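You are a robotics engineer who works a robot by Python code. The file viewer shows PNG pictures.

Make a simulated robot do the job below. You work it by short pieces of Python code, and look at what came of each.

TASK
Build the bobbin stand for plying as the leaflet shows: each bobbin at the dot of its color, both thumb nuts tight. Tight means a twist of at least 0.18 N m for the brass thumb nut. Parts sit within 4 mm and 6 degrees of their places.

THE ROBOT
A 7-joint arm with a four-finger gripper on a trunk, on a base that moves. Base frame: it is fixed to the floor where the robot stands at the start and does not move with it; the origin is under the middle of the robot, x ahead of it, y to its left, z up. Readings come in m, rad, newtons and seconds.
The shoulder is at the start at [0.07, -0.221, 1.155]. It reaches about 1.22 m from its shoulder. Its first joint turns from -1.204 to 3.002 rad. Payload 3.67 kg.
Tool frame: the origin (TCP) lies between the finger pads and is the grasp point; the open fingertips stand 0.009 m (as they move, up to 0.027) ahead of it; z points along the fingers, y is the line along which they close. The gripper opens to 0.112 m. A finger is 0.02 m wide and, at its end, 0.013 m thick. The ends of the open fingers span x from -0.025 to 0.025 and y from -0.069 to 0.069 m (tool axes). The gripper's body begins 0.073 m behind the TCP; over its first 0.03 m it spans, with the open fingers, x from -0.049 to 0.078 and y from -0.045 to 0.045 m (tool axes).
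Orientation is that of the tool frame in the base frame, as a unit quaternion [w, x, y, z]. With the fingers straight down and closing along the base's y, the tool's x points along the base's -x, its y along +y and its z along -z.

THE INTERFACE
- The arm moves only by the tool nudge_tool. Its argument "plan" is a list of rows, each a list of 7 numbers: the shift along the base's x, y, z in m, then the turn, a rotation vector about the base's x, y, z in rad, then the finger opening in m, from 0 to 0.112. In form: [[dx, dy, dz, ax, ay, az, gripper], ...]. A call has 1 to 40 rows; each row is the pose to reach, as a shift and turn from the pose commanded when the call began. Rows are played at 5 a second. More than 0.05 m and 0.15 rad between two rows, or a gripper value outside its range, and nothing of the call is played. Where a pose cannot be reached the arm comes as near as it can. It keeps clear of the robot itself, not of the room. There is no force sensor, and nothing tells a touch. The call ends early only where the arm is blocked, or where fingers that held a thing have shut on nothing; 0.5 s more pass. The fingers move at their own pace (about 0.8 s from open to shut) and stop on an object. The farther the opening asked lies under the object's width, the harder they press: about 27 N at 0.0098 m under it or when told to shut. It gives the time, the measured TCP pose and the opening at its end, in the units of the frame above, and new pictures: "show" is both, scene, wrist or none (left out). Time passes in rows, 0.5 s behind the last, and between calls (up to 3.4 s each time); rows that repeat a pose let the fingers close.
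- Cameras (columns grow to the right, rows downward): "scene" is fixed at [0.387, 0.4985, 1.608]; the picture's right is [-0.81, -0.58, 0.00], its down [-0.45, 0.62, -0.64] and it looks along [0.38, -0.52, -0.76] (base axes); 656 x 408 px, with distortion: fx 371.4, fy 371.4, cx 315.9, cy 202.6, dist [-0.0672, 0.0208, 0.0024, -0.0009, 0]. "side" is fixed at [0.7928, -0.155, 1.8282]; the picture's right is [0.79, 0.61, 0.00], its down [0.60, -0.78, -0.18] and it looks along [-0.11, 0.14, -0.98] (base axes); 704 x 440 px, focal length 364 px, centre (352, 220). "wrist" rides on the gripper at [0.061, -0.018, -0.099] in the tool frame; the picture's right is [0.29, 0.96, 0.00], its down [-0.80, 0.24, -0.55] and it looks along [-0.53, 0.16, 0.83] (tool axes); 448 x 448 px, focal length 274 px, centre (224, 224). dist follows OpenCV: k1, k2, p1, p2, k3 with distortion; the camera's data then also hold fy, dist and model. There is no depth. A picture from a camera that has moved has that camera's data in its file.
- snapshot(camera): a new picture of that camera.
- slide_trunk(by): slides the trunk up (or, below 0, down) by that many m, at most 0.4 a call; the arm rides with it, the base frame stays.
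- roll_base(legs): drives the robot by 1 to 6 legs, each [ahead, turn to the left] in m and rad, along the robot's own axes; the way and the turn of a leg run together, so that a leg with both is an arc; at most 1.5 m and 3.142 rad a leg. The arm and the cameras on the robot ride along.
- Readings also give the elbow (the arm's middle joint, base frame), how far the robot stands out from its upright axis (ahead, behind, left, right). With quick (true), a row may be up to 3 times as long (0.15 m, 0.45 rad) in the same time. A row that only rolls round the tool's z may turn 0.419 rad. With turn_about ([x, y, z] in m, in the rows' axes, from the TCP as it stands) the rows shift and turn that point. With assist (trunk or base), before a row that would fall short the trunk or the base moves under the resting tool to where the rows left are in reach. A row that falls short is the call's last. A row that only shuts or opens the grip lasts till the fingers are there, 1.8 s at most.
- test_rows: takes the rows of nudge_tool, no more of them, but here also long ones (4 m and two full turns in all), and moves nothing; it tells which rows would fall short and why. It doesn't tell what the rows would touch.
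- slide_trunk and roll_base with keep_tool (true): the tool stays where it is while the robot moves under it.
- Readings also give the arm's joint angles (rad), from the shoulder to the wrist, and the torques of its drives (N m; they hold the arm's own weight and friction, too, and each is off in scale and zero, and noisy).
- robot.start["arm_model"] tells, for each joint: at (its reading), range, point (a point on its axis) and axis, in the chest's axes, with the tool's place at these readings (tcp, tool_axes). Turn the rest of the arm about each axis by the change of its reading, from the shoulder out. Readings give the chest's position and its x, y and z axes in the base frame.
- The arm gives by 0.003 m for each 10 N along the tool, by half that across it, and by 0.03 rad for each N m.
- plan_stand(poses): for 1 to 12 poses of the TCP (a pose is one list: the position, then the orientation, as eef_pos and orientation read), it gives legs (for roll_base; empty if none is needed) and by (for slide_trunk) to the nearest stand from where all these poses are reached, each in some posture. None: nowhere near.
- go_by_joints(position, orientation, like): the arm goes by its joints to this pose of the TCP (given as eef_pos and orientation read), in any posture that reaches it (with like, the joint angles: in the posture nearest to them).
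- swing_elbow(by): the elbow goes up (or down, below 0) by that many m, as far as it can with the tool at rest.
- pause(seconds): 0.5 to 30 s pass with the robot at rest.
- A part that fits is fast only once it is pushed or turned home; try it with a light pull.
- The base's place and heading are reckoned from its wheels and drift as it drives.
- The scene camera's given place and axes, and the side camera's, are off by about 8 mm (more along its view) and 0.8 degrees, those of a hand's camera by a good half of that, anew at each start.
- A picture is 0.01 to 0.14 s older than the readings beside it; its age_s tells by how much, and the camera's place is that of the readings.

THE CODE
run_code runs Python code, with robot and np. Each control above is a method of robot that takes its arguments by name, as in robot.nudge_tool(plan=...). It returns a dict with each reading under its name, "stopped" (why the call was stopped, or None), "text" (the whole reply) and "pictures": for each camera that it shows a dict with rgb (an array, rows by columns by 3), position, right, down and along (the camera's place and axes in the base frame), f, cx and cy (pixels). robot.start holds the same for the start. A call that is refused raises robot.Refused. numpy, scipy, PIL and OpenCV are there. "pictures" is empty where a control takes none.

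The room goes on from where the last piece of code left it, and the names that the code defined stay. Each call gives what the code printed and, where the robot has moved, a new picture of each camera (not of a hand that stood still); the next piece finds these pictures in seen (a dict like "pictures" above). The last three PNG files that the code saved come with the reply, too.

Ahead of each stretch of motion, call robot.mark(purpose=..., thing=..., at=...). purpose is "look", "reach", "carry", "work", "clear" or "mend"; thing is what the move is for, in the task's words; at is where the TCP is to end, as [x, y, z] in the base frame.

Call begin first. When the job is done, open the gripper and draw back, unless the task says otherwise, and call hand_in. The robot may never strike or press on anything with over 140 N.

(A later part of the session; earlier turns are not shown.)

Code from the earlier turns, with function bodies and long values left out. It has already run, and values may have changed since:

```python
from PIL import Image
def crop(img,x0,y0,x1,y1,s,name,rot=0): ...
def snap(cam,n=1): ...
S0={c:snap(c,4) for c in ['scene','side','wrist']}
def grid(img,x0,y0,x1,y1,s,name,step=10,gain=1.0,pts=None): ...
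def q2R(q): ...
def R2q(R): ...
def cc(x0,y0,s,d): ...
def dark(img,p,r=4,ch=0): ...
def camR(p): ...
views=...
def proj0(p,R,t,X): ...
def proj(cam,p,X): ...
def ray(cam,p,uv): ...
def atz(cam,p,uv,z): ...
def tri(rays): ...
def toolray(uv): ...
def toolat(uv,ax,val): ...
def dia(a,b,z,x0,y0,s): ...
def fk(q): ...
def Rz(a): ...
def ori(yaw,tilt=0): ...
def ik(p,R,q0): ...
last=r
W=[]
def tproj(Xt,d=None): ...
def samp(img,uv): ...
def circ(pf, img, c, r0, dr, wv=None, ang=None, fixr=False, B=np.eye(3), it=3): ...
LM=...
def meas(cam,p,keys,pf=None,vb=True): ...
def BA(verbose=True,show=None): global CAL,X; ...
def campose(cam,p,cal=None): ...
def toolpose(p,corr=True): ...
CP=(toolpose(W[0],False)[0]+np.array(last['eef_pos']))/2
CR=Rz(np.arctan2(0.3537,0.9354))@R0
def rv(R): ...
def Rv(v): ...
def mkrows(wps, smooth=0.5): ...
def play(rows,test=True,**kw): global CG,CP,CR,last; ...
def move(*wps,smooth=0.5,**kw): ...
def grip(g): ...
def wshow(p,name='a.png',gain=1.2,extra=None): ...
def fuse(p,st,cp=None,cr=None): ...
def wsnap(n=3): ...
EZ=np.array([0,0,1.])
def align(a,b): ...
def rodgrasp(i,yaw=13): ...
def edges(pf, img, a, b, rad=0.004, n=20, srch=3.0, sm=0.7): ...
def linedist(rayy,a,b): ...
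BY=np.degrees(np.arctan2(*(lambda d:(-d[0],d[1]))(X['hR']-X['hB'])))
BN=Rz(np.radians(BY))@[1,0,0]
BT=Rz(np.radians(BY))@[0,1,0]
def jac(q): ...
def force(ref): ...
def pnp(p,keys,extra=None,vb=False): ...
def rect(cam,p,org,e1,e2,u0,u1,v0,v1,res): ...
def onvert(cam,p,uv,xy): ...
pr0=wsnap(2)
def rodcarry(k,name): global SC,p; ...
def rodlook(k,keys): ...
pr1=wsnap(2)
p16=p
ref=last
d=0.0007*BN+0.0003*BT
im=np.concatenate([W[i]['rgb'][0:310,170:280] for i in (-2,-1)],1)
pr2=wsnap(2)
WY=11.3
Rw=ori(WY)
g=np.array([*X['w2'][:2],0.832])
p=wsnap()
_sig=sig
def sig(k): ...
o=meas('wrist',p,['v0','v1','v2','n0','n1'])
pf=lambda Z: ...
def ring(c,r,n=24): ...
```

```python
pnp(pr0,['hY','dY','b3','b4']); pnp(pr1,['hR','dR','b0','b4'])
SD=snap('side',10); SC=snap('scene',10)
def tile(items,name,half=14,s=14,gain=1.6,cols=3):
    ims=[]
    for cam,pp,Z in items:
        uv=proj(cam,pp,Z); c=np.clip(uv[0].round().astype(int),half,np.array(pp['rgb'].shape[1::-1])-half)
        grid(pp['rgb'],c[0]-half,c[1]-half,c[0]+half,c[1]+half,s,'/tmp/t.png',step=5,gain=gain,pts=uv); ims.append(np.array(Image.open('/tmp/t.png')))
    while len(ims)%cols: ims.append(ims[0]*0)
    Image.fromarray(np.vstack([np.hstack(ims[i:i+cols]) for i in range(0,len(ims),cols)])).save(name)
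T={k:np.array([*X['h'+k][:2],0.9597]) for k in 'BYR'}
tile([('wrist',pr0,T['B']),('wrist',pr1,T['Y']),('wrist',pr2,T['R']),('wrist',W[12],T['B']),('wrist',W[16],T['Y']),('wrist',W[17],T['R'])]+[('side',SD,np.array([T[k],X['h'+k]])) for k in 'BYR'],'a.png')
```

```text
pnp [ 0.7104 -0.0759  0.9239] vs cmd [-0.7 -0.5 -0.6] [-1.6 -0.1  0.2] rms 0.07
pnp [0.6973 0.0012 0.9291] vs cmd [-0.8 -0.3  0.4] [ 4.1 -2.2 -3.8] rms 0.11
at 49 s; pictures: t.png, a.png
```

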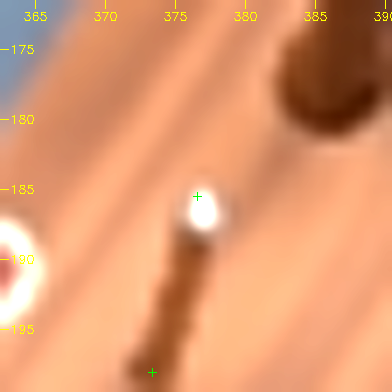

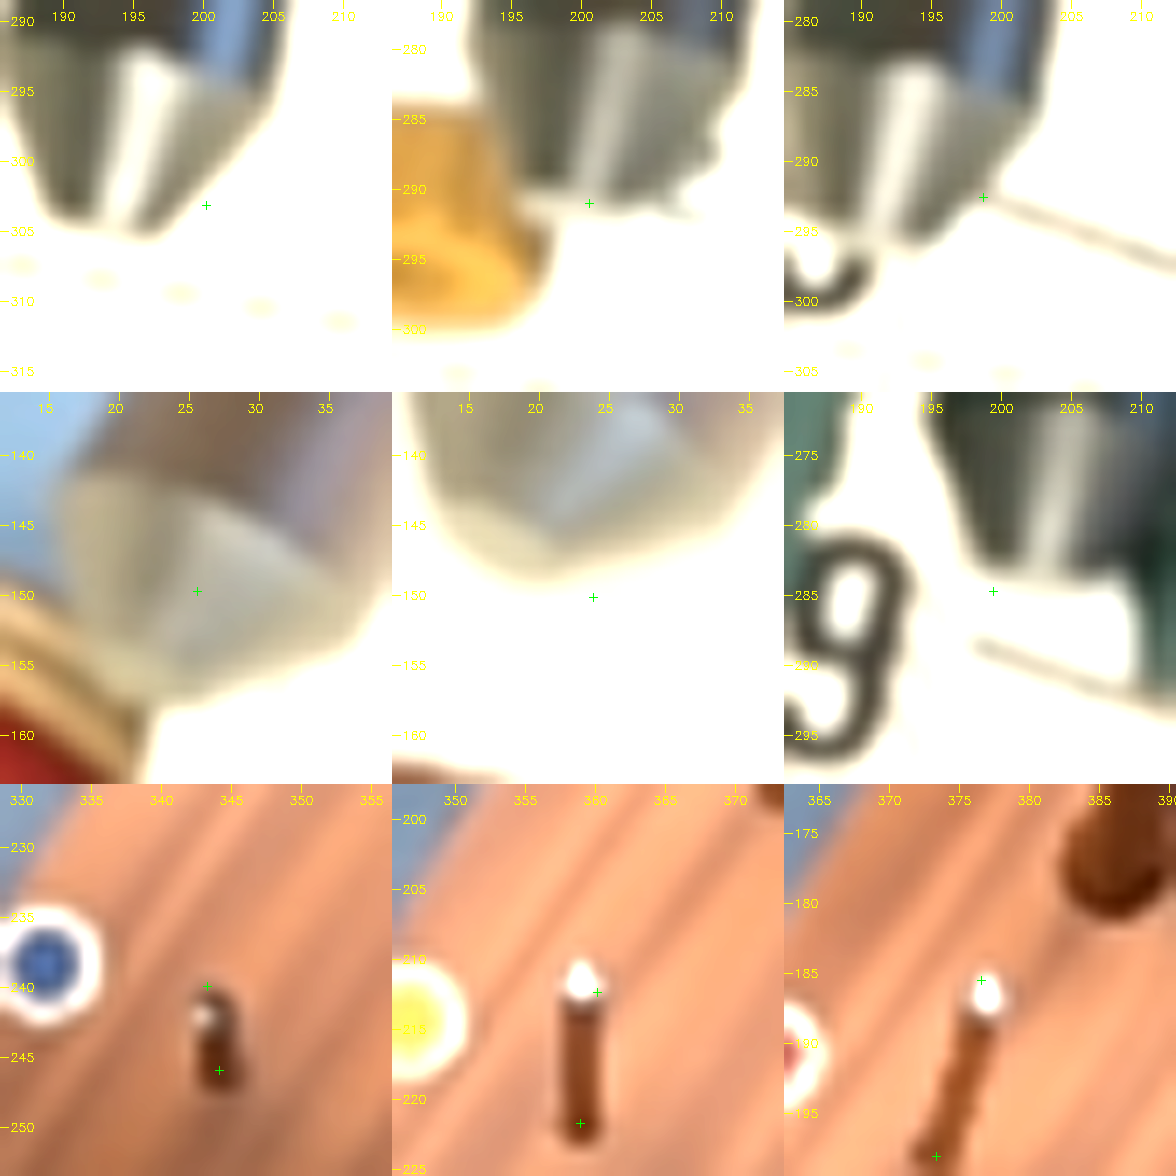

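```python
obsT=dict(B=[('wrist',pr0,(193.3,304.8)),('wrist',W[12],(20.3,155)),('side',SD,(343.9,241.7))],Y=[('wrist',pr1,(200.5,291.3)),('wrist',W[16],(17.3,145.8)),('side',SD,(359,211.5))],R=[('wrist',pr2,(191,295.7)),('side',SD,(377,186.4))])
BF=np.array([BN,BT,EZ]).T
for k,ob in obsT.items():
    T[k]=tri([ray(*a) for a in ob]); print(k,T[k],(T[k]-X['h'+k])@BF*1000,(tri([ray(*a) for a in ob[:2]])-X['h'+k])@BF*1000,(atz(*ob[-1],0.9597)-X['h'+k])@BF*1000)
tp,tR=toolpose(p); print(tp-CP)
g=np.array([*X['v2'][:2],0.8348])-(tp-CP)
move((g,Rw,0.052,0.08),smooth=0.4)
pa=wsnap(2)
grip(0.031)
p=wsnap(2)
im=np.concatenate([W[i]['rgb'][90:290,120:310] for i in (-2,-1)],1); grid(im,0,0,380,200,4,'c.png',gain=1.7)
```

```text
B [ 0.7131 -0.0778  0.9603] [  3.4433  -2.5411 126.6775] [  2.7401  -2.1932 126.94  ] [  3.51    -2.8814 126.0408]
Y [0.697  0.001  0.9607] [ -3.4768  -0.2992 127.0764] [ -3.5435  -0.538  127.0291] [ -3.4562   0.3294 126.0813]
R [0.6938 0.0773 0.961 ] [  2.0692  -2.0748 127.3361] [  2.0692  -2.0748 127.3361] [  1.9403  -1.4037 126.0215]
[ 0.0011 -0.0006 -0.0002]
t 50.9 n 5 cmd [0.6317 0.2471 0.835 ] err mm [0.2 0.2 0.7] mrad [-2. -2.  1.] w 0.0512 chest z 1.1544
  q [2.155, 0.133, 0.606, 1.857, -1.002, -0.691, 1.311] tau [32.8, 4.47, 13.8, -9.21, 0.13, -0.06, 0.29]
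W 20 cam-based err mm [ 0.1 -1.7  1.6] mrad [-3.6  1.3  0. ]
t 51.7 n 1 cmd [0.6317 0.2471 0.835 ] err mm [0.7 1.6 1.3] mrad [-2. -2.  1.] w 0.0358 chest z 1.1544
  q [2.155, 0.131, 0.606, 1.857, -1.002, -0.691, 1.312] tau [32.6, 5.15, 14.3, -10.04, 0.2, -0.03, 0.2]
W 21 cam-based err mm [1.3 1.3 1. ] mrad [-4.4  1.9  0.3]
at 52 s; pictures: scene, wrist, side, c.png
```

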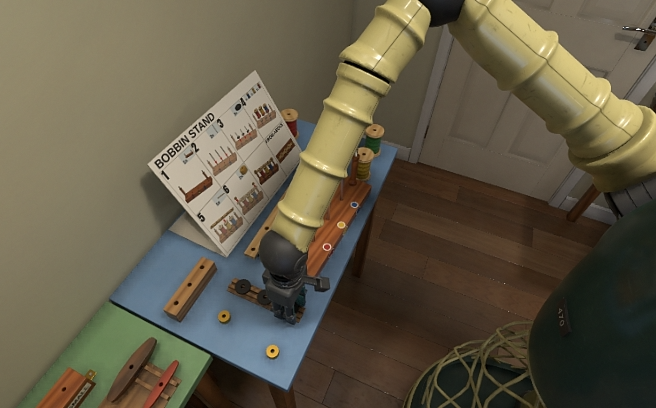

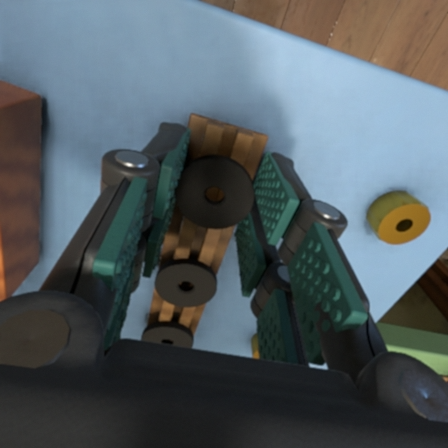

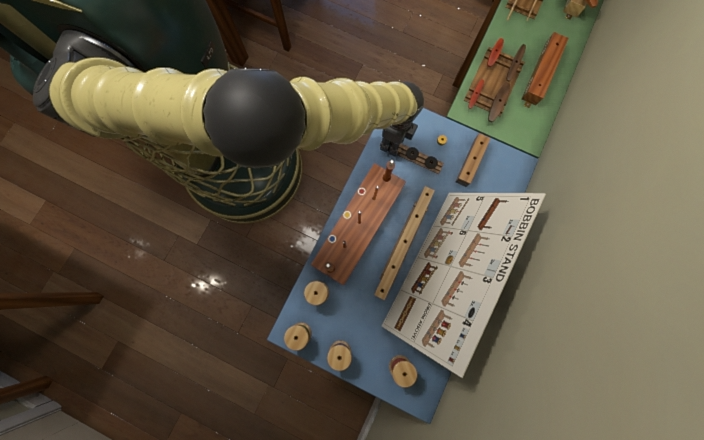

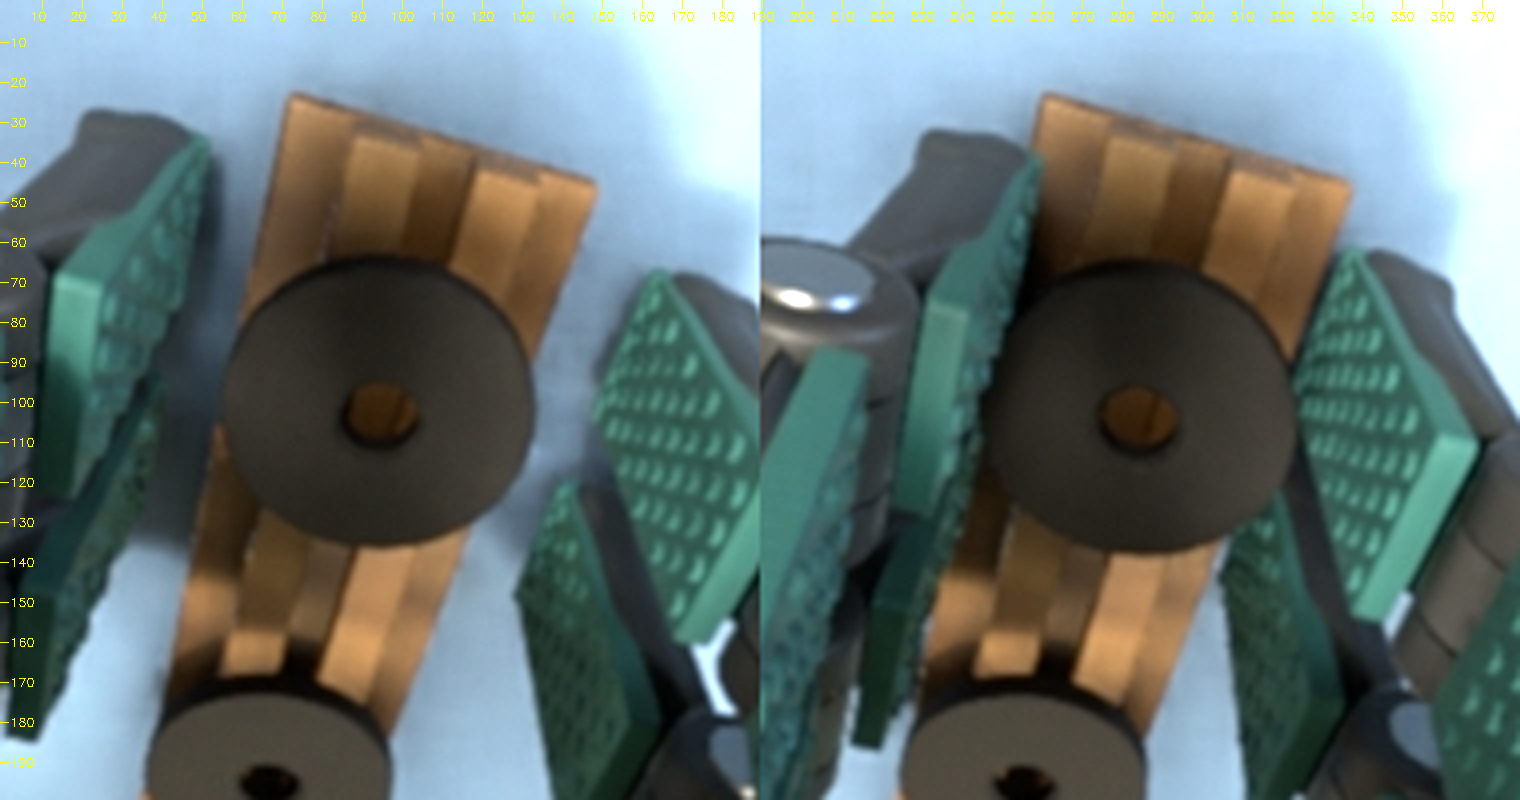

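```python
def inhand(p,z=0.020,r0=0.019):
    c,r,e=circ(tproj,p['rgb'],[0,0,z],r0,0.003,None,ang=list(range(125,240,5))); c2,r2,e2=circ(tproj,p['rgb'],[0,0,z],0.005,0.002,None); print('inhand',c,r,e,'hole',c2,r2,e2); return c
inhand(p)
Rb=ori(BY+3)
h=T['B']+[0,0,0.033]
robot.mark(purpose='carry',thing='first washer',at=[*X['hB'][:2],0.90])
move((CP+[0,0.003,0.19],CR,None,0.16),([h[0],h[1],1.02],Rb,None,0.19),(h,Rb,None,0.08))
p=wsnap(); inhand(p); wshow(p)
```

```text
inhand [-0.0009  0.0004  0.02  ] 0.019412444690001918 5.8544888704221976e-05 hole [-0.0011 -0.0001  0.02  ] 0.004705544660781192 0.00012819908078151414
t 56.0 n 19 cmd [ 0.7131 -0.0778  0.9933] err mm [ 0.4  0.4 -1.4] mrad [-0.  2.  3.] w 0.0358 chest z 1.1547
  q [2.562, 0.768, 0.38, 2.049, -1.077, -1.005, 0.909] tau [23.52, -22.47, 16.92, -10.63, 0.11, 0.0, 0.21]
W 22 cam-based err mm [ 1.7  0.1 -0.4] mrad [-3.1  1.9  4.6]
inhand [ 0.0004 -0.0004  0.02  ] 0.021016864120119556 0.00030072700832820855 hole [-0.0001 -0.0002  0.02  ] 0.004074894156299881 0.00020722925044549308
at 56 s; pictures: scene, wrist, side, a.png
```

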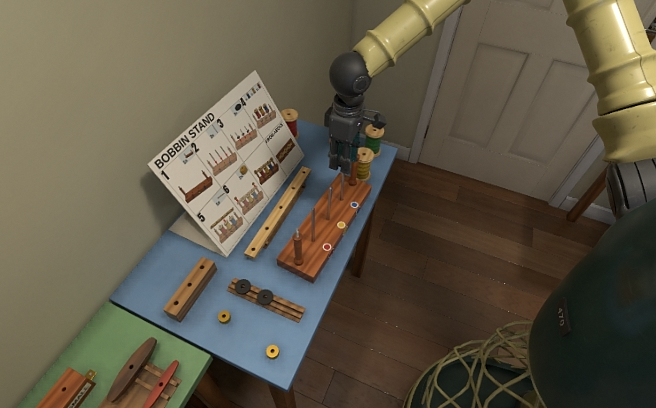

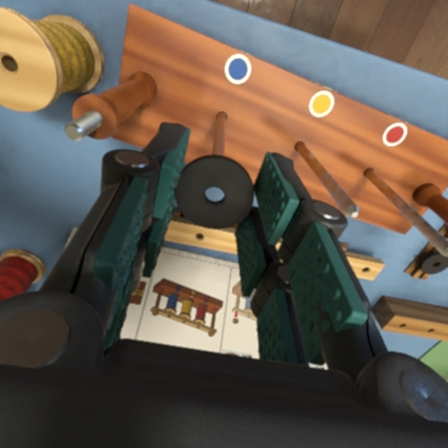

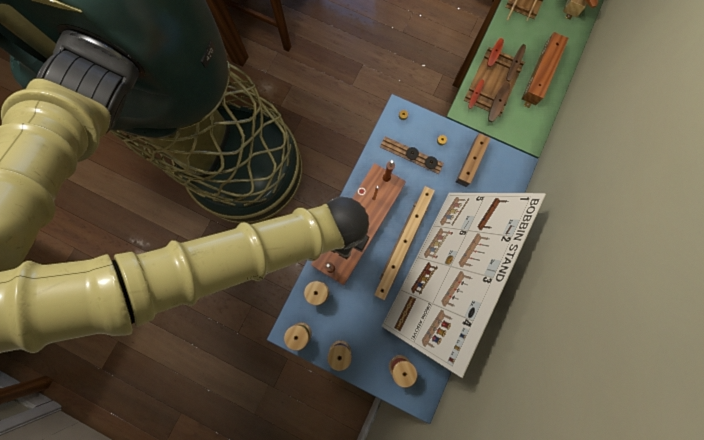

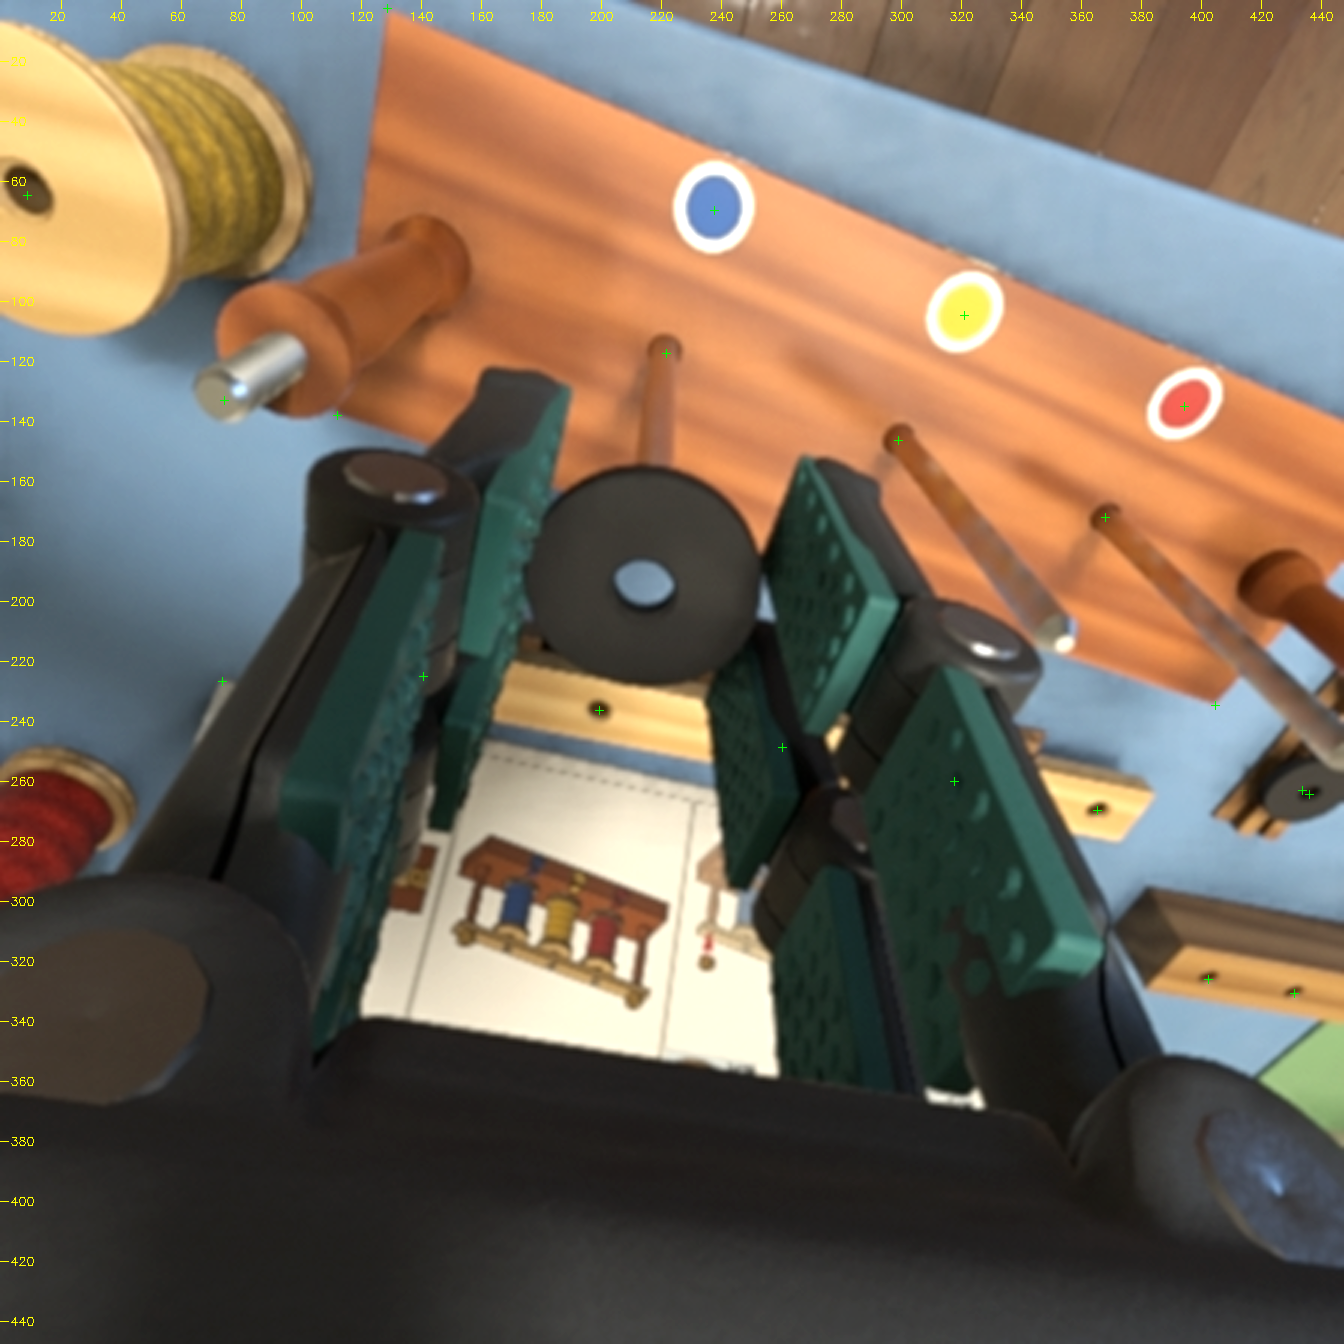

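```python
tp,tR,o=pnp(p,['dB','dY','dR','b2','b4'],extra=cc(0,0,3,dict(sB=(219,394))))
o.update(meas('wrist',p,['oY'])); views.append(dict(cam='wrist',p=p,obs=o))
print('Y tip',(atz('wrist',p,(1063/3-.5,641/3-.5),0.9607)-X['hY'])@BF*1000)
def thread_washer(k,tp,tR,cin):
    wc=tp+tR@cin; d=T[k]-wc; d[2]=0; print('corr',d*1000)
    lean=X['h'+k]-T[k]; lean[2]=0; dz=CP[2]-tp[2]
    a=CP+d
    move(([a[0],a[1],0.9875+dz],CR,None,0.03),([a[0],a[1],0.972+dz],CR,None,0.035),([*(a+lean*0.7)[:2],0.896+dz],CR,None,0.09),smooth=0.3)
thread_washer('B',tp,tR,np.array([-0.0008,0,0.024]))
p=wsnap(2); wshow(p)
```

```text
pnp [ 0.7152 -0.0773  0.9916] vs cmd [ 2.   0.5 -1.7] [0.3 6.7 2.5] rms 0.52
oY [-0.8  1.6] r 4.51 e 0.07 | 
Y tip [ -3.2305  -2.2123 127.0813]
corr [-2.6317 -0.644   0.    ]
t 58.1 n 9 cmd [ 0.7079 -0.0769  0.8977] err mm [ 0.6 -0.6 -0.8] mrad [-0. -0.  3.] w 0.0358 chest z 1.1546
  q [2.424, 0.74, 0.34, 2.068, -1.197, -0.848, 0.99] tau [25.67, -19.93, 16.84, -7.65, 0.17, -0.06, 0.24]
W 23 cam-based err mm [0.8 1.  1.4] mrad [-0.5  2.2  5.6]
at 58 s; pictures: scene, wrist, side, a.png
```

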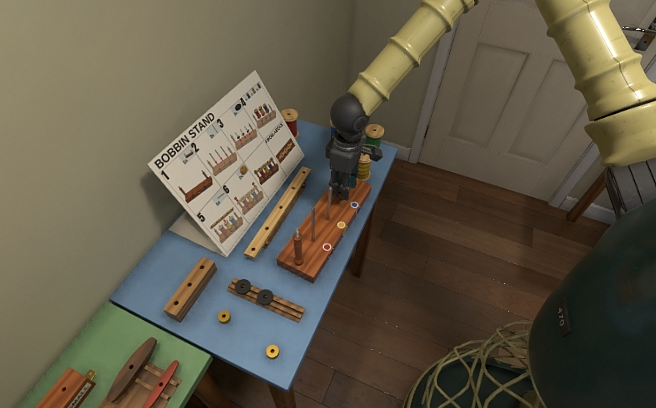

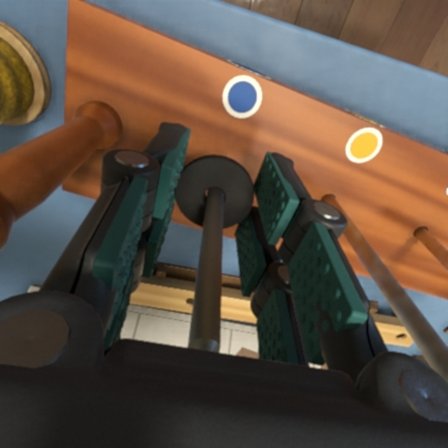

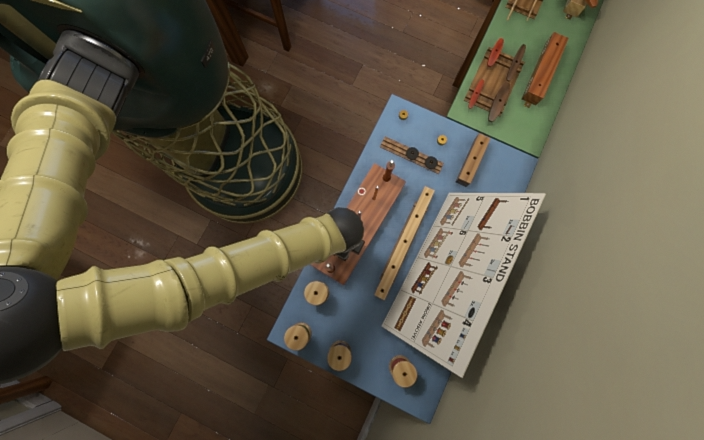

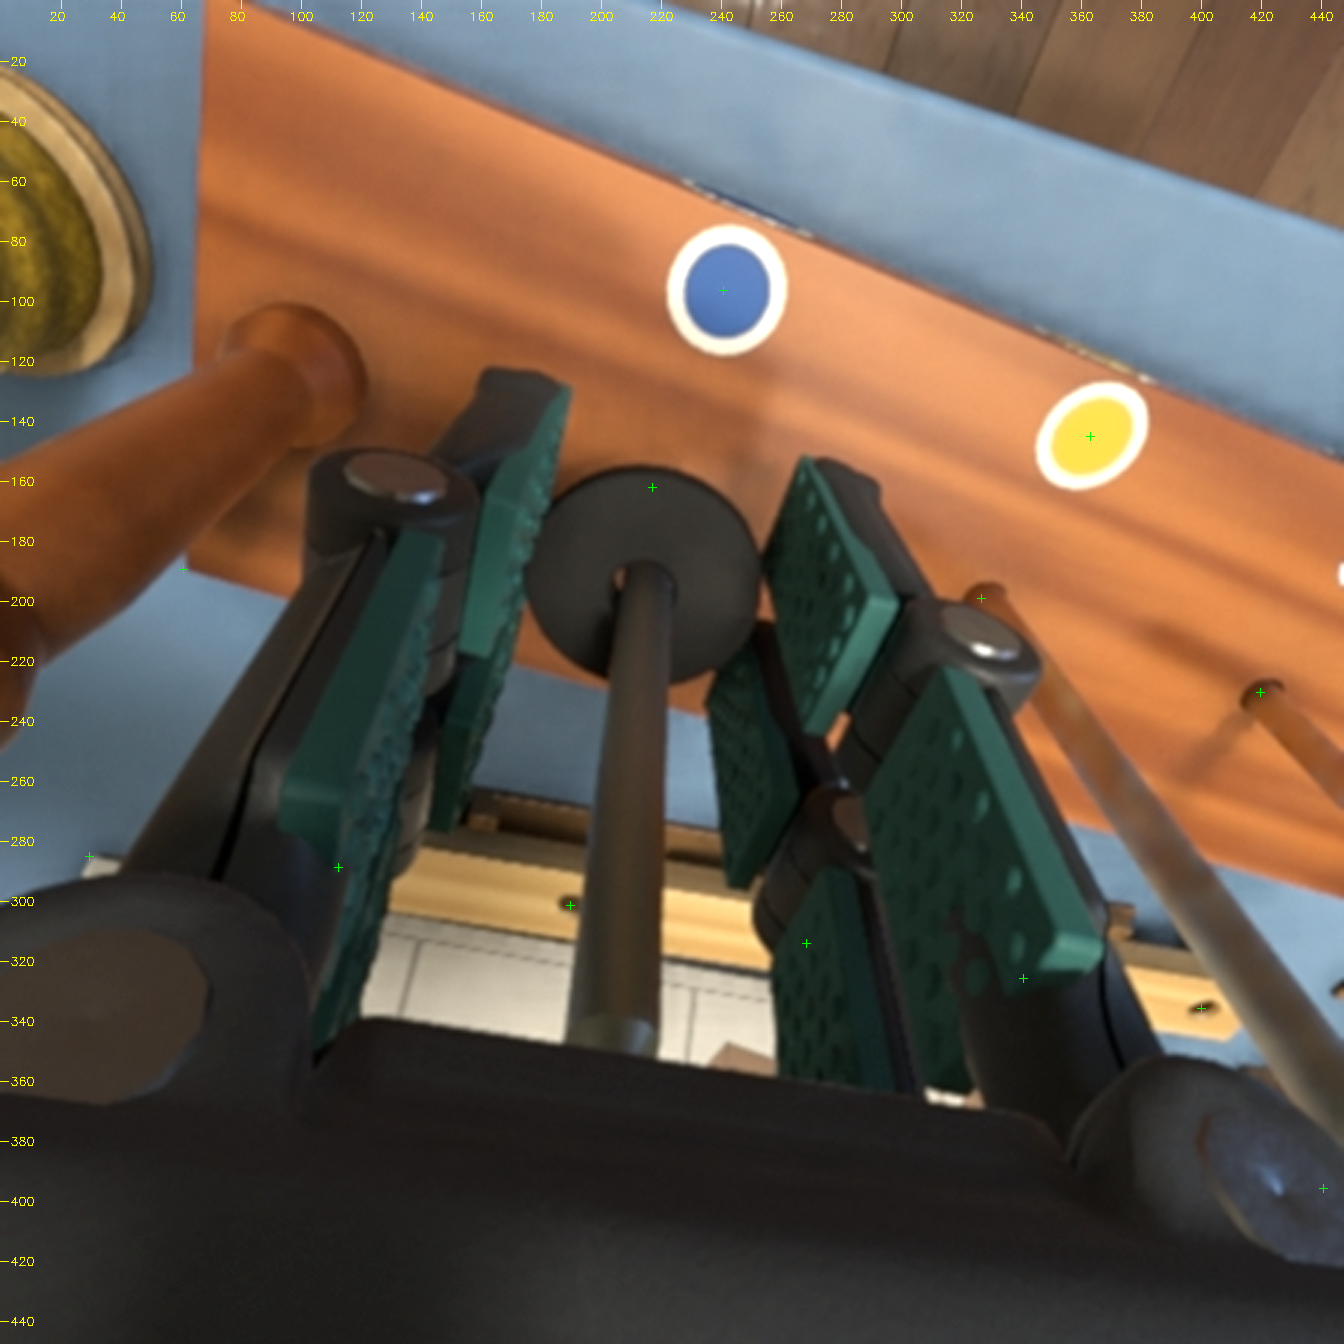

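```python
def release_and_next(name,nxt,key):
    global p
    robot.mark(purpose='clear',thing=name,at=[CP[0],CP[1],1.015])
    grip(0.046)
    g=np.array([*X[key][:2],0.8350])-[0.0007,0,0]
    robot.mark(purpose='reach',thing=nxt,at=g.tolist())
    move(([CP[0],CP[1],1.02],CR,0.046,0.15),([g[0],g[1],1.015],Rw,0.054,0.19),(g+[0,0,0.03],Rw,0.054,0.16),(g,Rw,0.054,0.07))
    p=wsnap(2); wshow(p)
release_and_next('first washer','second washer','v1')
SD=snap('side',8); SC=snap('scene',8)
for c,a,b in (('side',S0['side'],SD),('scene',S0['scene'],SC)):
    meas(c,a,['dB','dY','dR']); meas(c,b,['dB','dY','dR'])
```

```text
t 58.7 n 1 cmd [ 0.7079 -0.0769  0.8977] err mm [ 0.9 -1.1 -1. ] mrad [-0. -0.  3.] w 0.0466 chest z 1.1546
  q [2.424, 0.74, 0.34, 2.068, -1.197, -0.848, 0.99] tau [25.07, -20.13, 16.74, -8.45, 0.12, -0.12, 0.24]
t 63.6 n 23 cmd [0.6953 0.2605 0.835 ] err mm [1.9 1.  0.1] mrad [-2. -0.  1.] w 0.0523 chest z 1.1547
  q [2.089, 0.159, 0.625, 1.7, -0.958, -0.775, 1.176] tau [35.15, 3.54, 14.78, -11.06, 0.13, 0.07, 0.21]
W 24 cam-based err mm [2.8 1.  0.8] mrad [-2.7  2.7  1.9]
dB [-0.1 -0.1] r 11.37 e 0.13 | dY [ 0.  -0.3] r 11.46 e 0.12 | dR [0.3 0.1] r 11.31 e 0.18 | 
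dB [-0.1 -0.1] r 11.35 e 0.13 | dY [ 0.  -0.3] r 11.45 e 0.11 | dR [0.3 0.1] r 11.3 e 0.17 | 
dB [-0.3  0.1] r 11.1 e 0.08 | dY [0.4 0.2] r 11.14 e 0.11 | dR [ 0.3 -0.2] r 11.31 e 0.26 | 
dB [-0.2  0.1] r 11.08 e 0.09 | dY [0.4 0.2] r 11.09 e 0.11 | dR [ 0.3 -0.2] r 11.28 e 0.25 |
at 64 s; pictures: scene, wrist, side, a.png
```

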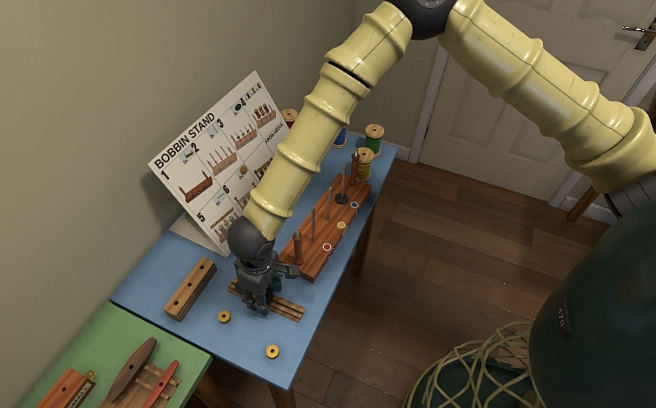

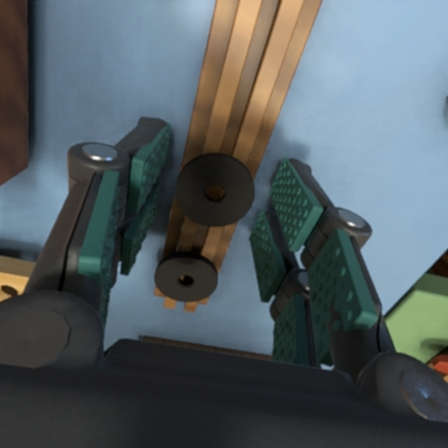

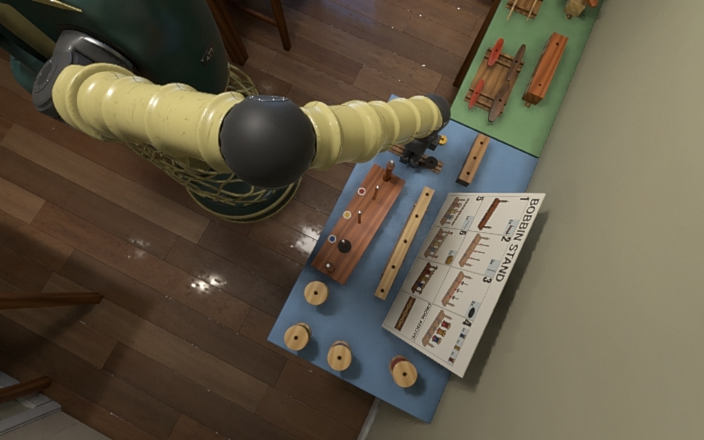

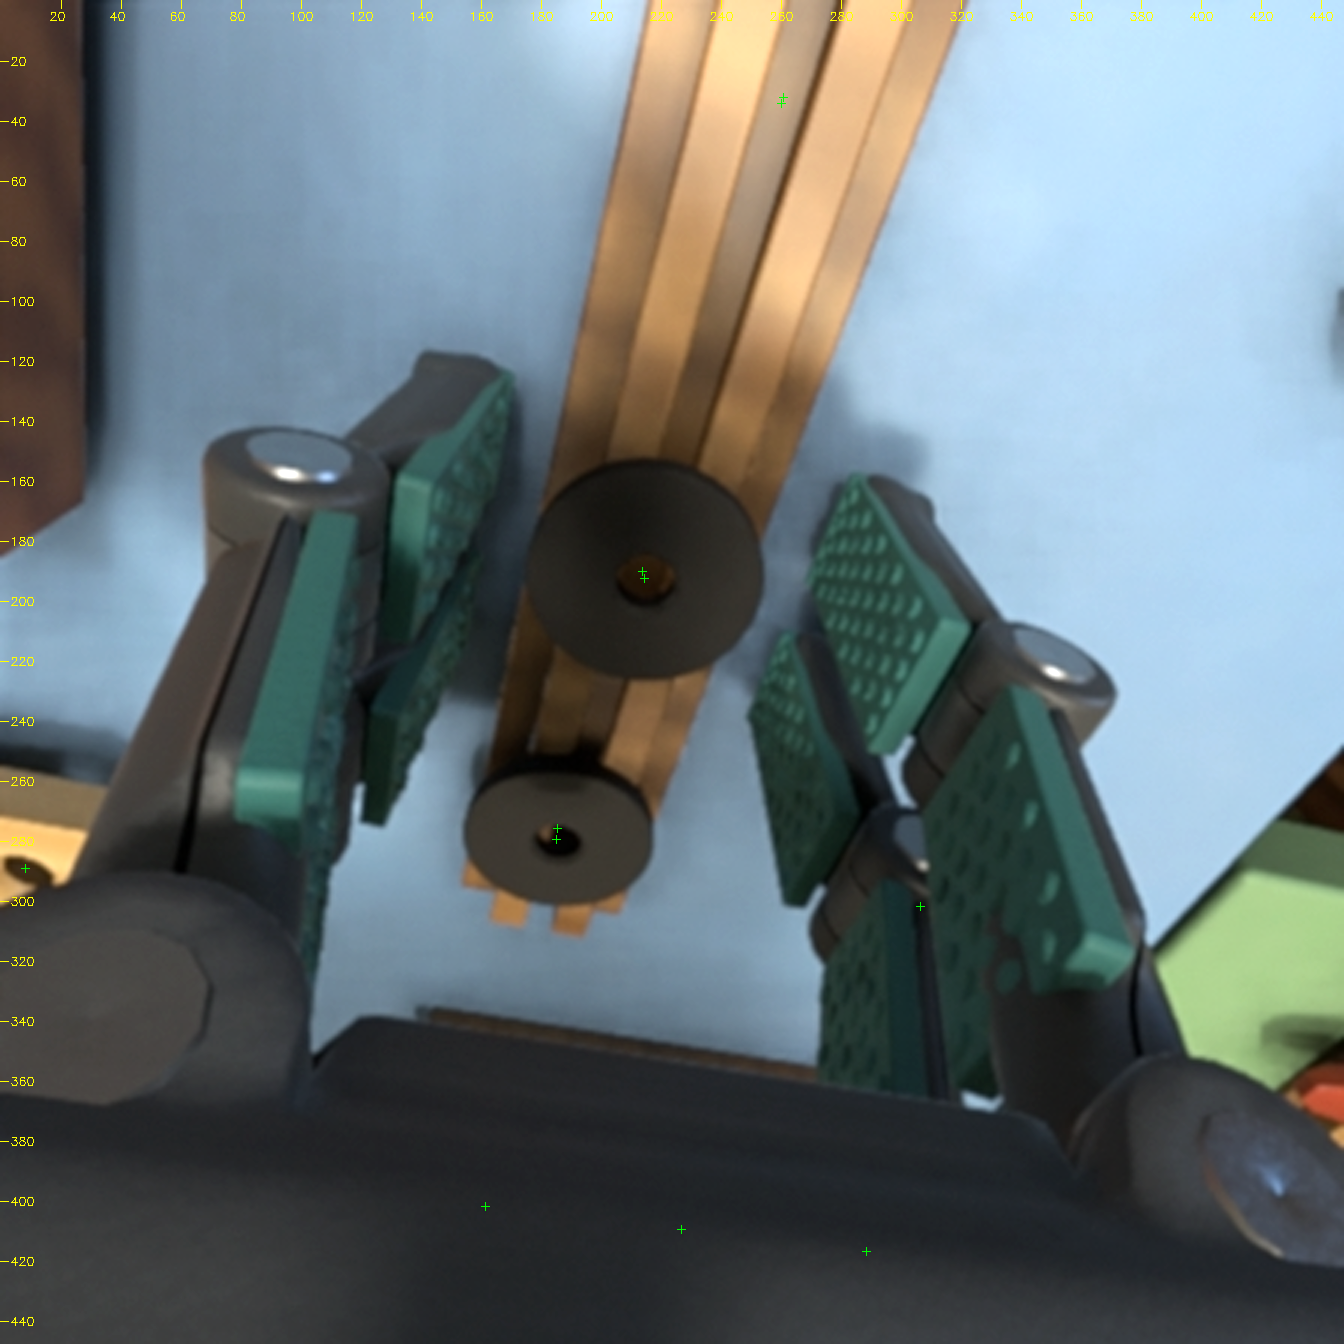

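```python
views.append(dict(cam='wrist',p=W[23],obs=meas('wrist',W[23],['dB','dY','b4'])))
views[-1]['obs'].update(cc(0,0,3,dict(c0=(188,569))))
BA(show='hdso')
grip(0.031); assert 0.033<last['width']<0.039
h=T['Y']+[-0.001,-0.0005,0.034]
robot.mark(purpose='carry',thing='second washer',at=[*X['hY'][:2],0.90])
move((CP+[0,0.003,0.19],CR,None,0.16),([h[0],h[1],1.02],Rb,None,0.19),(h,Rb,None,0.08))
p=wsnap(); inhand(p); tp,tR,o=pnp(p,['dB','dY','dR']); wshow(p)
```

```text
dB [0.1 0.8] r 10.64 e 0.03 | dY [0.  0.6] r 10.68 e 0.05 | b4 [-0.9  0.4] r 3.24 e 0.21 | 
scene rms 0.2 [-0.  0. -0. -0.  0.  0.] {}
side rms 0.26 [-0. -0. -0.  0.  0.  0.] {}
wrist rms 0.19 [-0.1  2.4 -0.2 -0.1 -0.8  2.2] {}
wrist rms 0.33 [ 0.1  0.1  0.4  0.8 -0.2 -0.4] {}
wrist rms 0.2 [-0.4 -0.3 -0.5 -0.6  0.4  0.7] {}
wrist rms 0.55 [ 0.2  0.1 -0.2  0.1 -0.1 -0.1] {}
wrist rms 0.16 [-0.1 -0.1  0.   0.1  0.4  0.6] {}
wrist rms 0.07 [ 0.3 -0.   0.3 -0.  -0.4  0.4] {}
wrist rms 0.22 [-0.6  0.3  0.   0.1  0.5 -0.7] {}
wrist rms 0.07 [ 0.2  0.1  0.1  0.1 -0.2 -0.1] {}
wrist rms 0.61 [ 0.5  0.4 -0.1 -0.3  0.3  0.3] {'b2': [-0.1, -2.2]}
wrist rms 0.09 [-0.3 -0.7  0.3  0.  -0.1 -1. ] {}
scene [ 0.001   0.0041 -0.0046 -0.0033  0.0029 -0.0078] [0.0025 0.0023 0.0017 0.0023 0.0026 0.0019]
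side [-0.0014 -0.0002  0.013   0.0082  0.003  -0.0057] [0.0032 0.0031 0.0017 0.0031 0.0033 0.0016]
wrist [ 0.0032 -0.0003  0.0032 -0.0091  0.0069  0.0079] [0.0003 0.0003 0.0003 0.0017 0.0014 0.0011]
dB [ 0.6701 -0.0802  0.8344] [0.5 0.4 0.6]
dR [0.6523 0.0749 0.8344] [0.4 0.4 0.6]
dY [ 0.6613 -0.0026  0.8344] [0.4 0.4 0.6]
hB [ 0.7092 -0.0756  0.8336] [0.5 0.4 0.6]
hR [0.6913 0.0793 0.8337] [0.5 0.4 0.6]
hY [0.7003 0.0018 0.8336] [0.5 0.3 0.6]
oB [ 0.8702 -0.3011  0.8873] [0.9 0.8 0.8]
oG [ 0.7585 -0.3291  0.8874] [0.7 0.8 0.8]
oR [ 1.0176 -0.2344  0.8874] [1.1 0.8 0.7]
oY [ 0.7289 -0.2159  0.8874] [0.6 0.6 0.7]
sB [ 0.7172 -0.1453  0.9652] [0.7 0.5 0.7]
sR [0.6843 0.1491 0.9652] [0.6 0.5 0.8]
t 64.2 n 1 cmd [0.6953 0.2605 0.835 ] err mm [2.3 1.  0. ] mrad [-2. -0.  1.] w 0.0362 chest z 1.1547
  q [2.089, 0.161, 0.625, 1.698, -0.958, -0.775, 1.175] tau [34.98, 3.99, 14.64, -10.61, 0.12, -0.01, 0.22]
t 68.5 n 17 cmd [0.696  0.0005 0.9947] err mm [-0.9  0.2 -1.4] mrad [ 2. -6.  5.] w 0.0362 chest z 1.1546
  q [2.499, 0.637, 0.473, 2.049, -1.028, -0.955, 1.014] tau [25.59, -16.56, 16.85, -11.12, 0.14, 0.03, 0.25]
W 25 cam-based err mm [-2.   1.4  0.2] mrad [-0.7 -1.8  4.7]
inhand [-0.0009  0.0007  0.02  ] 0.019204507711410388 0.0005683871308101197 hole [ 0.0013 -0.0002  0.02  ] 0.004058051103747545 0.00022365701377952997
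pnp [0.6954 0.0011 0.9945] vs cmd [-0.6  0.6 -0.1] [ 0.5 -2.6  3.4] rms 0.03
at 69 s; pictures: scene, wrist, side, a.png
```

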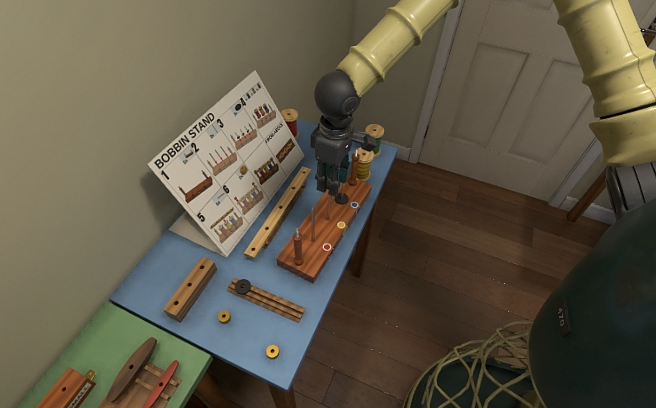

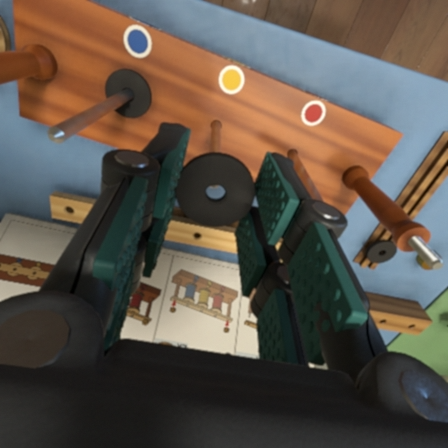

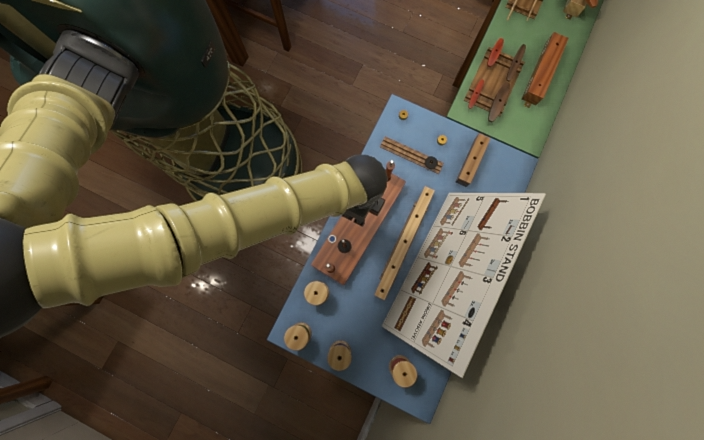

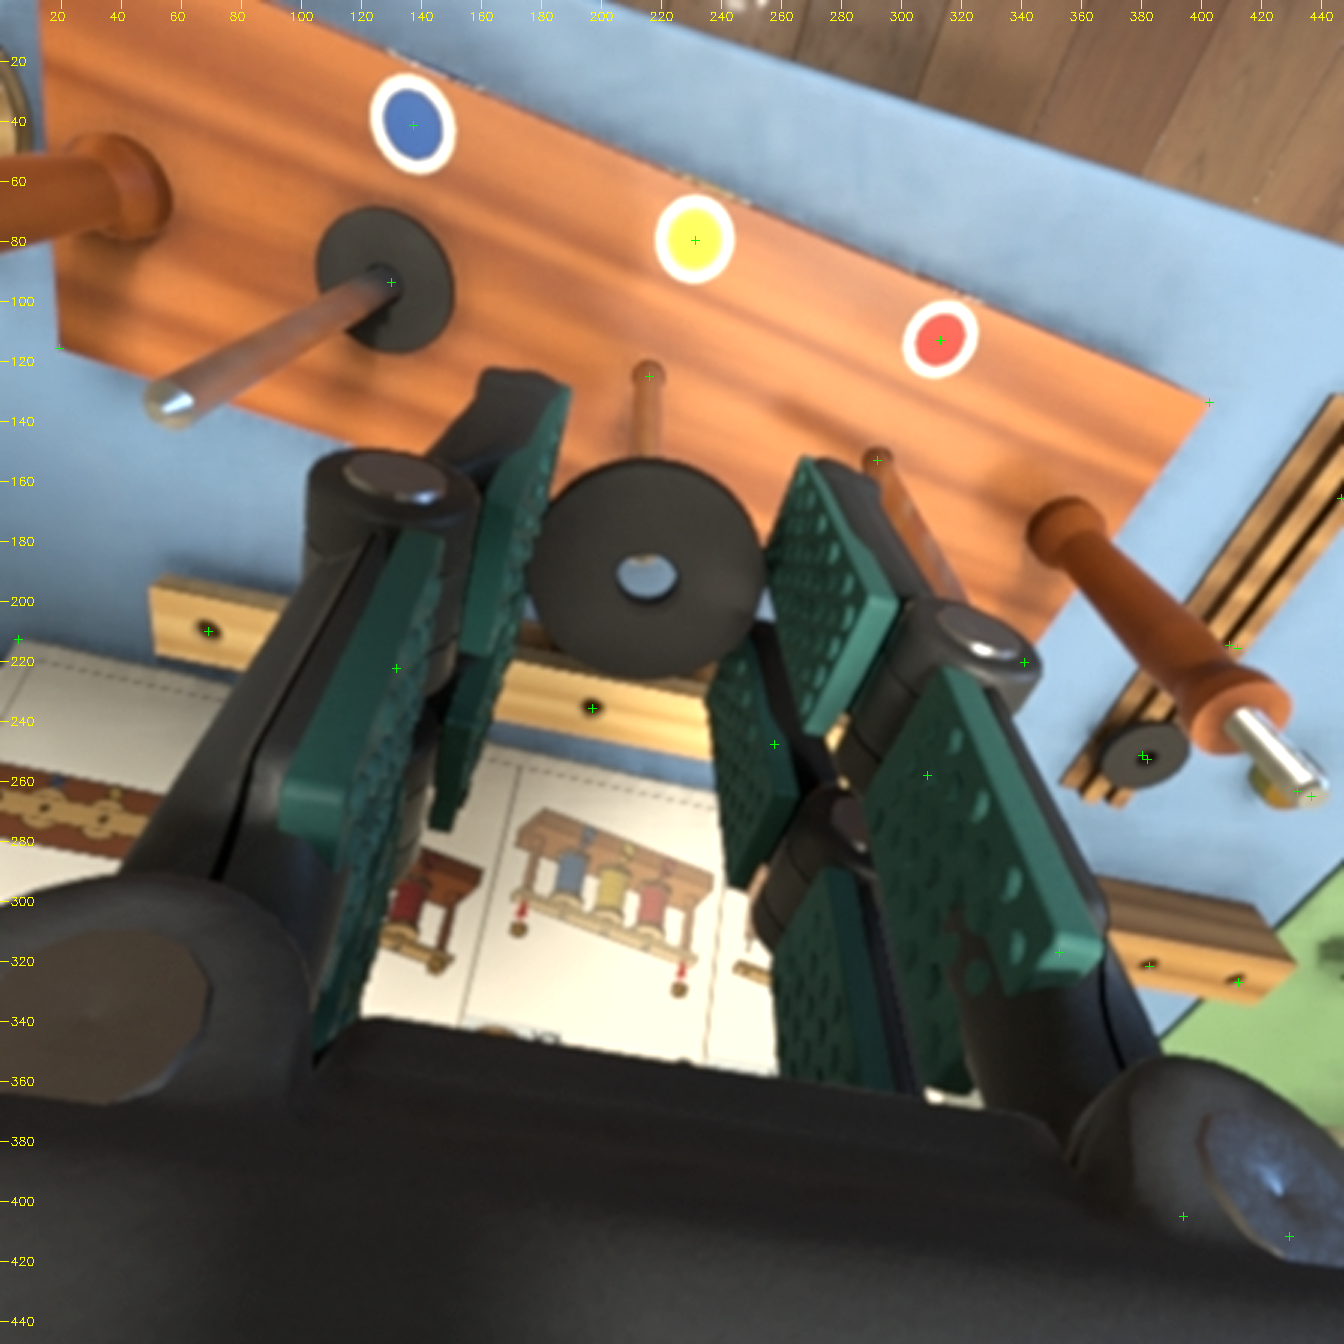

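```python
views[-2]['obs'].pop('b2')
o.update(meas('wrist',p,['b0','b2'])); o.update(cc(0,0,3,dict(sR=(1309,789),c3=(1207,403),c0=(58,348))))
views.append(dict(cam='wrist',p=p,obs=o))
print('B tip',(atz('wrist',p,(158/3-.5,407/3-.5),0.9607)-X['hB'])@BF*1000)
thread_washer('Y',tp,tR,np.array([0,0,0.024]))
p=wsnap(2); grid(p['rgb'],120,90,310,360,4,'a.png',gain=1.6)
```

```text
b0 [-0.8  0.1] r 4.09 e 0.14 | b2 [-0.6 -0.1] r 3.93 e 0.06 | 
B tip [ -1.5902  -1.8063 127.0641]
corr [ 1.5579 -0.0692  0.    ]
t 70.7 n 9 cmd [0.6999 0.001  0.8961] err mm [-0.8  0.5  1.1] mrad [ 2. -6.  5.] w 0.0362 chest z 1.1544
  q [2.356, 0.59, 0.421, 2.042, -1.138, -0.796, 1.08] tau [28.33, -13.46, 16.14, -8.09, 0.18, -0.01, 0.25]
W 26 cam-based err mm [-0.5  1.3  0.7] mrad [-0.5 -2.8  5.9]
at 71 s; pictures: scene, wrist, side, a.png
```

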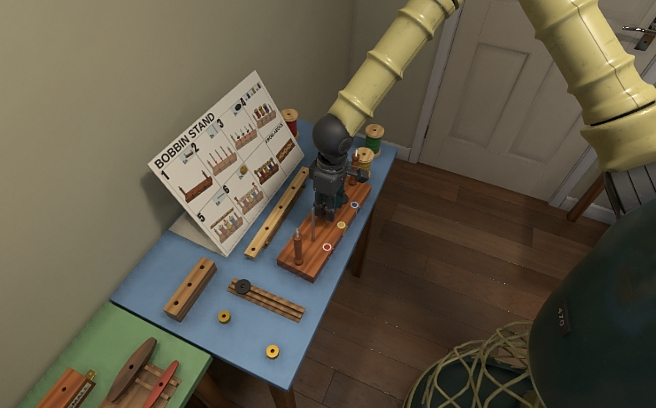

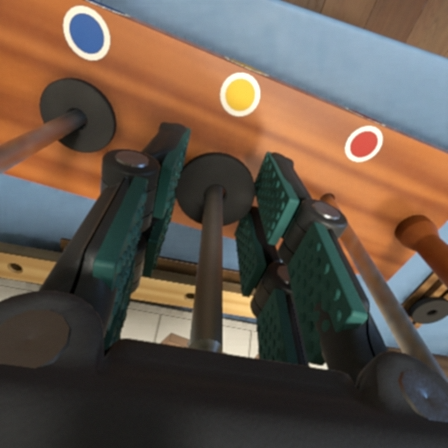

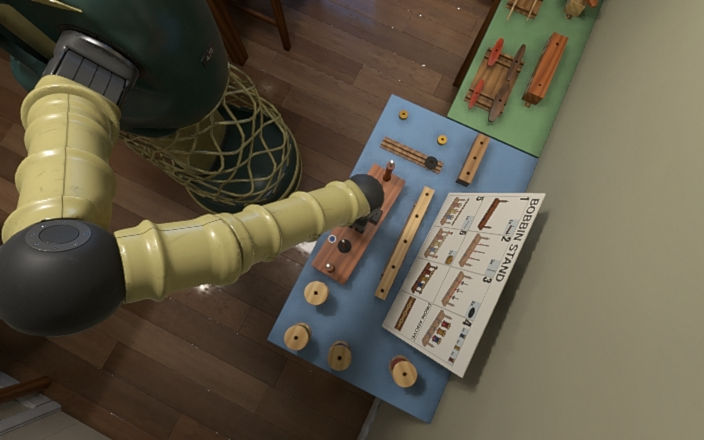

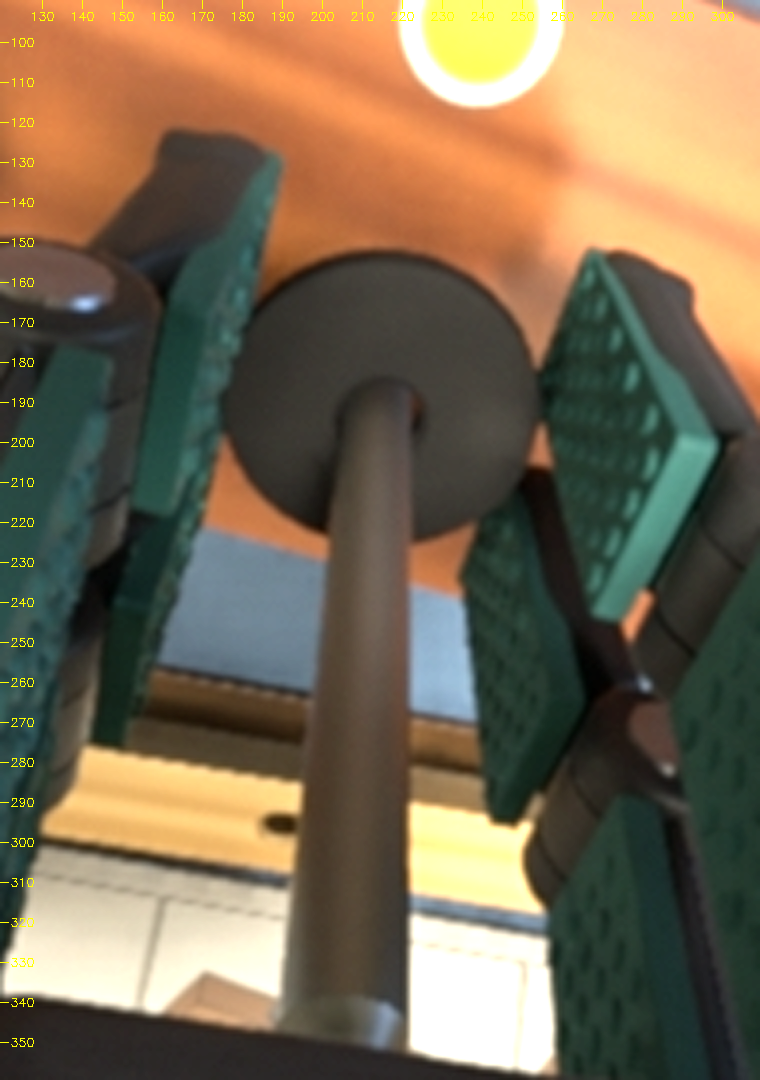

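```python
release_and_next('second washer','third washer','v0')
SD=snap('side',8)
tile([('side',SD,np.array([T[k],X['h'+k]])) for k in 'BYR'],'b.png')
```

```text
t 71.3 n 1 cmd [0.6999 0.001  0.8961] err mm [-0.4  0.3  0.8] mrad [ 2. -4.  5.] w 0.0459 chest z 1.1544
  q [2.356, 0.59, 0.421, 2.042, -1.138, -0.796, 1.079] tau [27.55, -12.61, 16.12, -8.74, 0.19, -0.03, 0.23]
t 75.9 n 21 cmd [0.7546 0.271  0.835 ] err mm [ 0.9  1.7 -0.4] mrad [ 0. -2.  1.] w 0.0534 chest z 1.1545
  q [2.028, 0.171, 0.648, 1.545, -0.929, -0.853, 1.066] tau [36.9, 3.37, 15.72, -11.25, 0.14, 0.05, 0.21]
W 27 cam-based err mm [ 1.6 -0.1  0.1] mrad [-2.6  0.2  0.8]
at 76 s; pictures: scene, wrist, side, a.png, t.png, b.png
```

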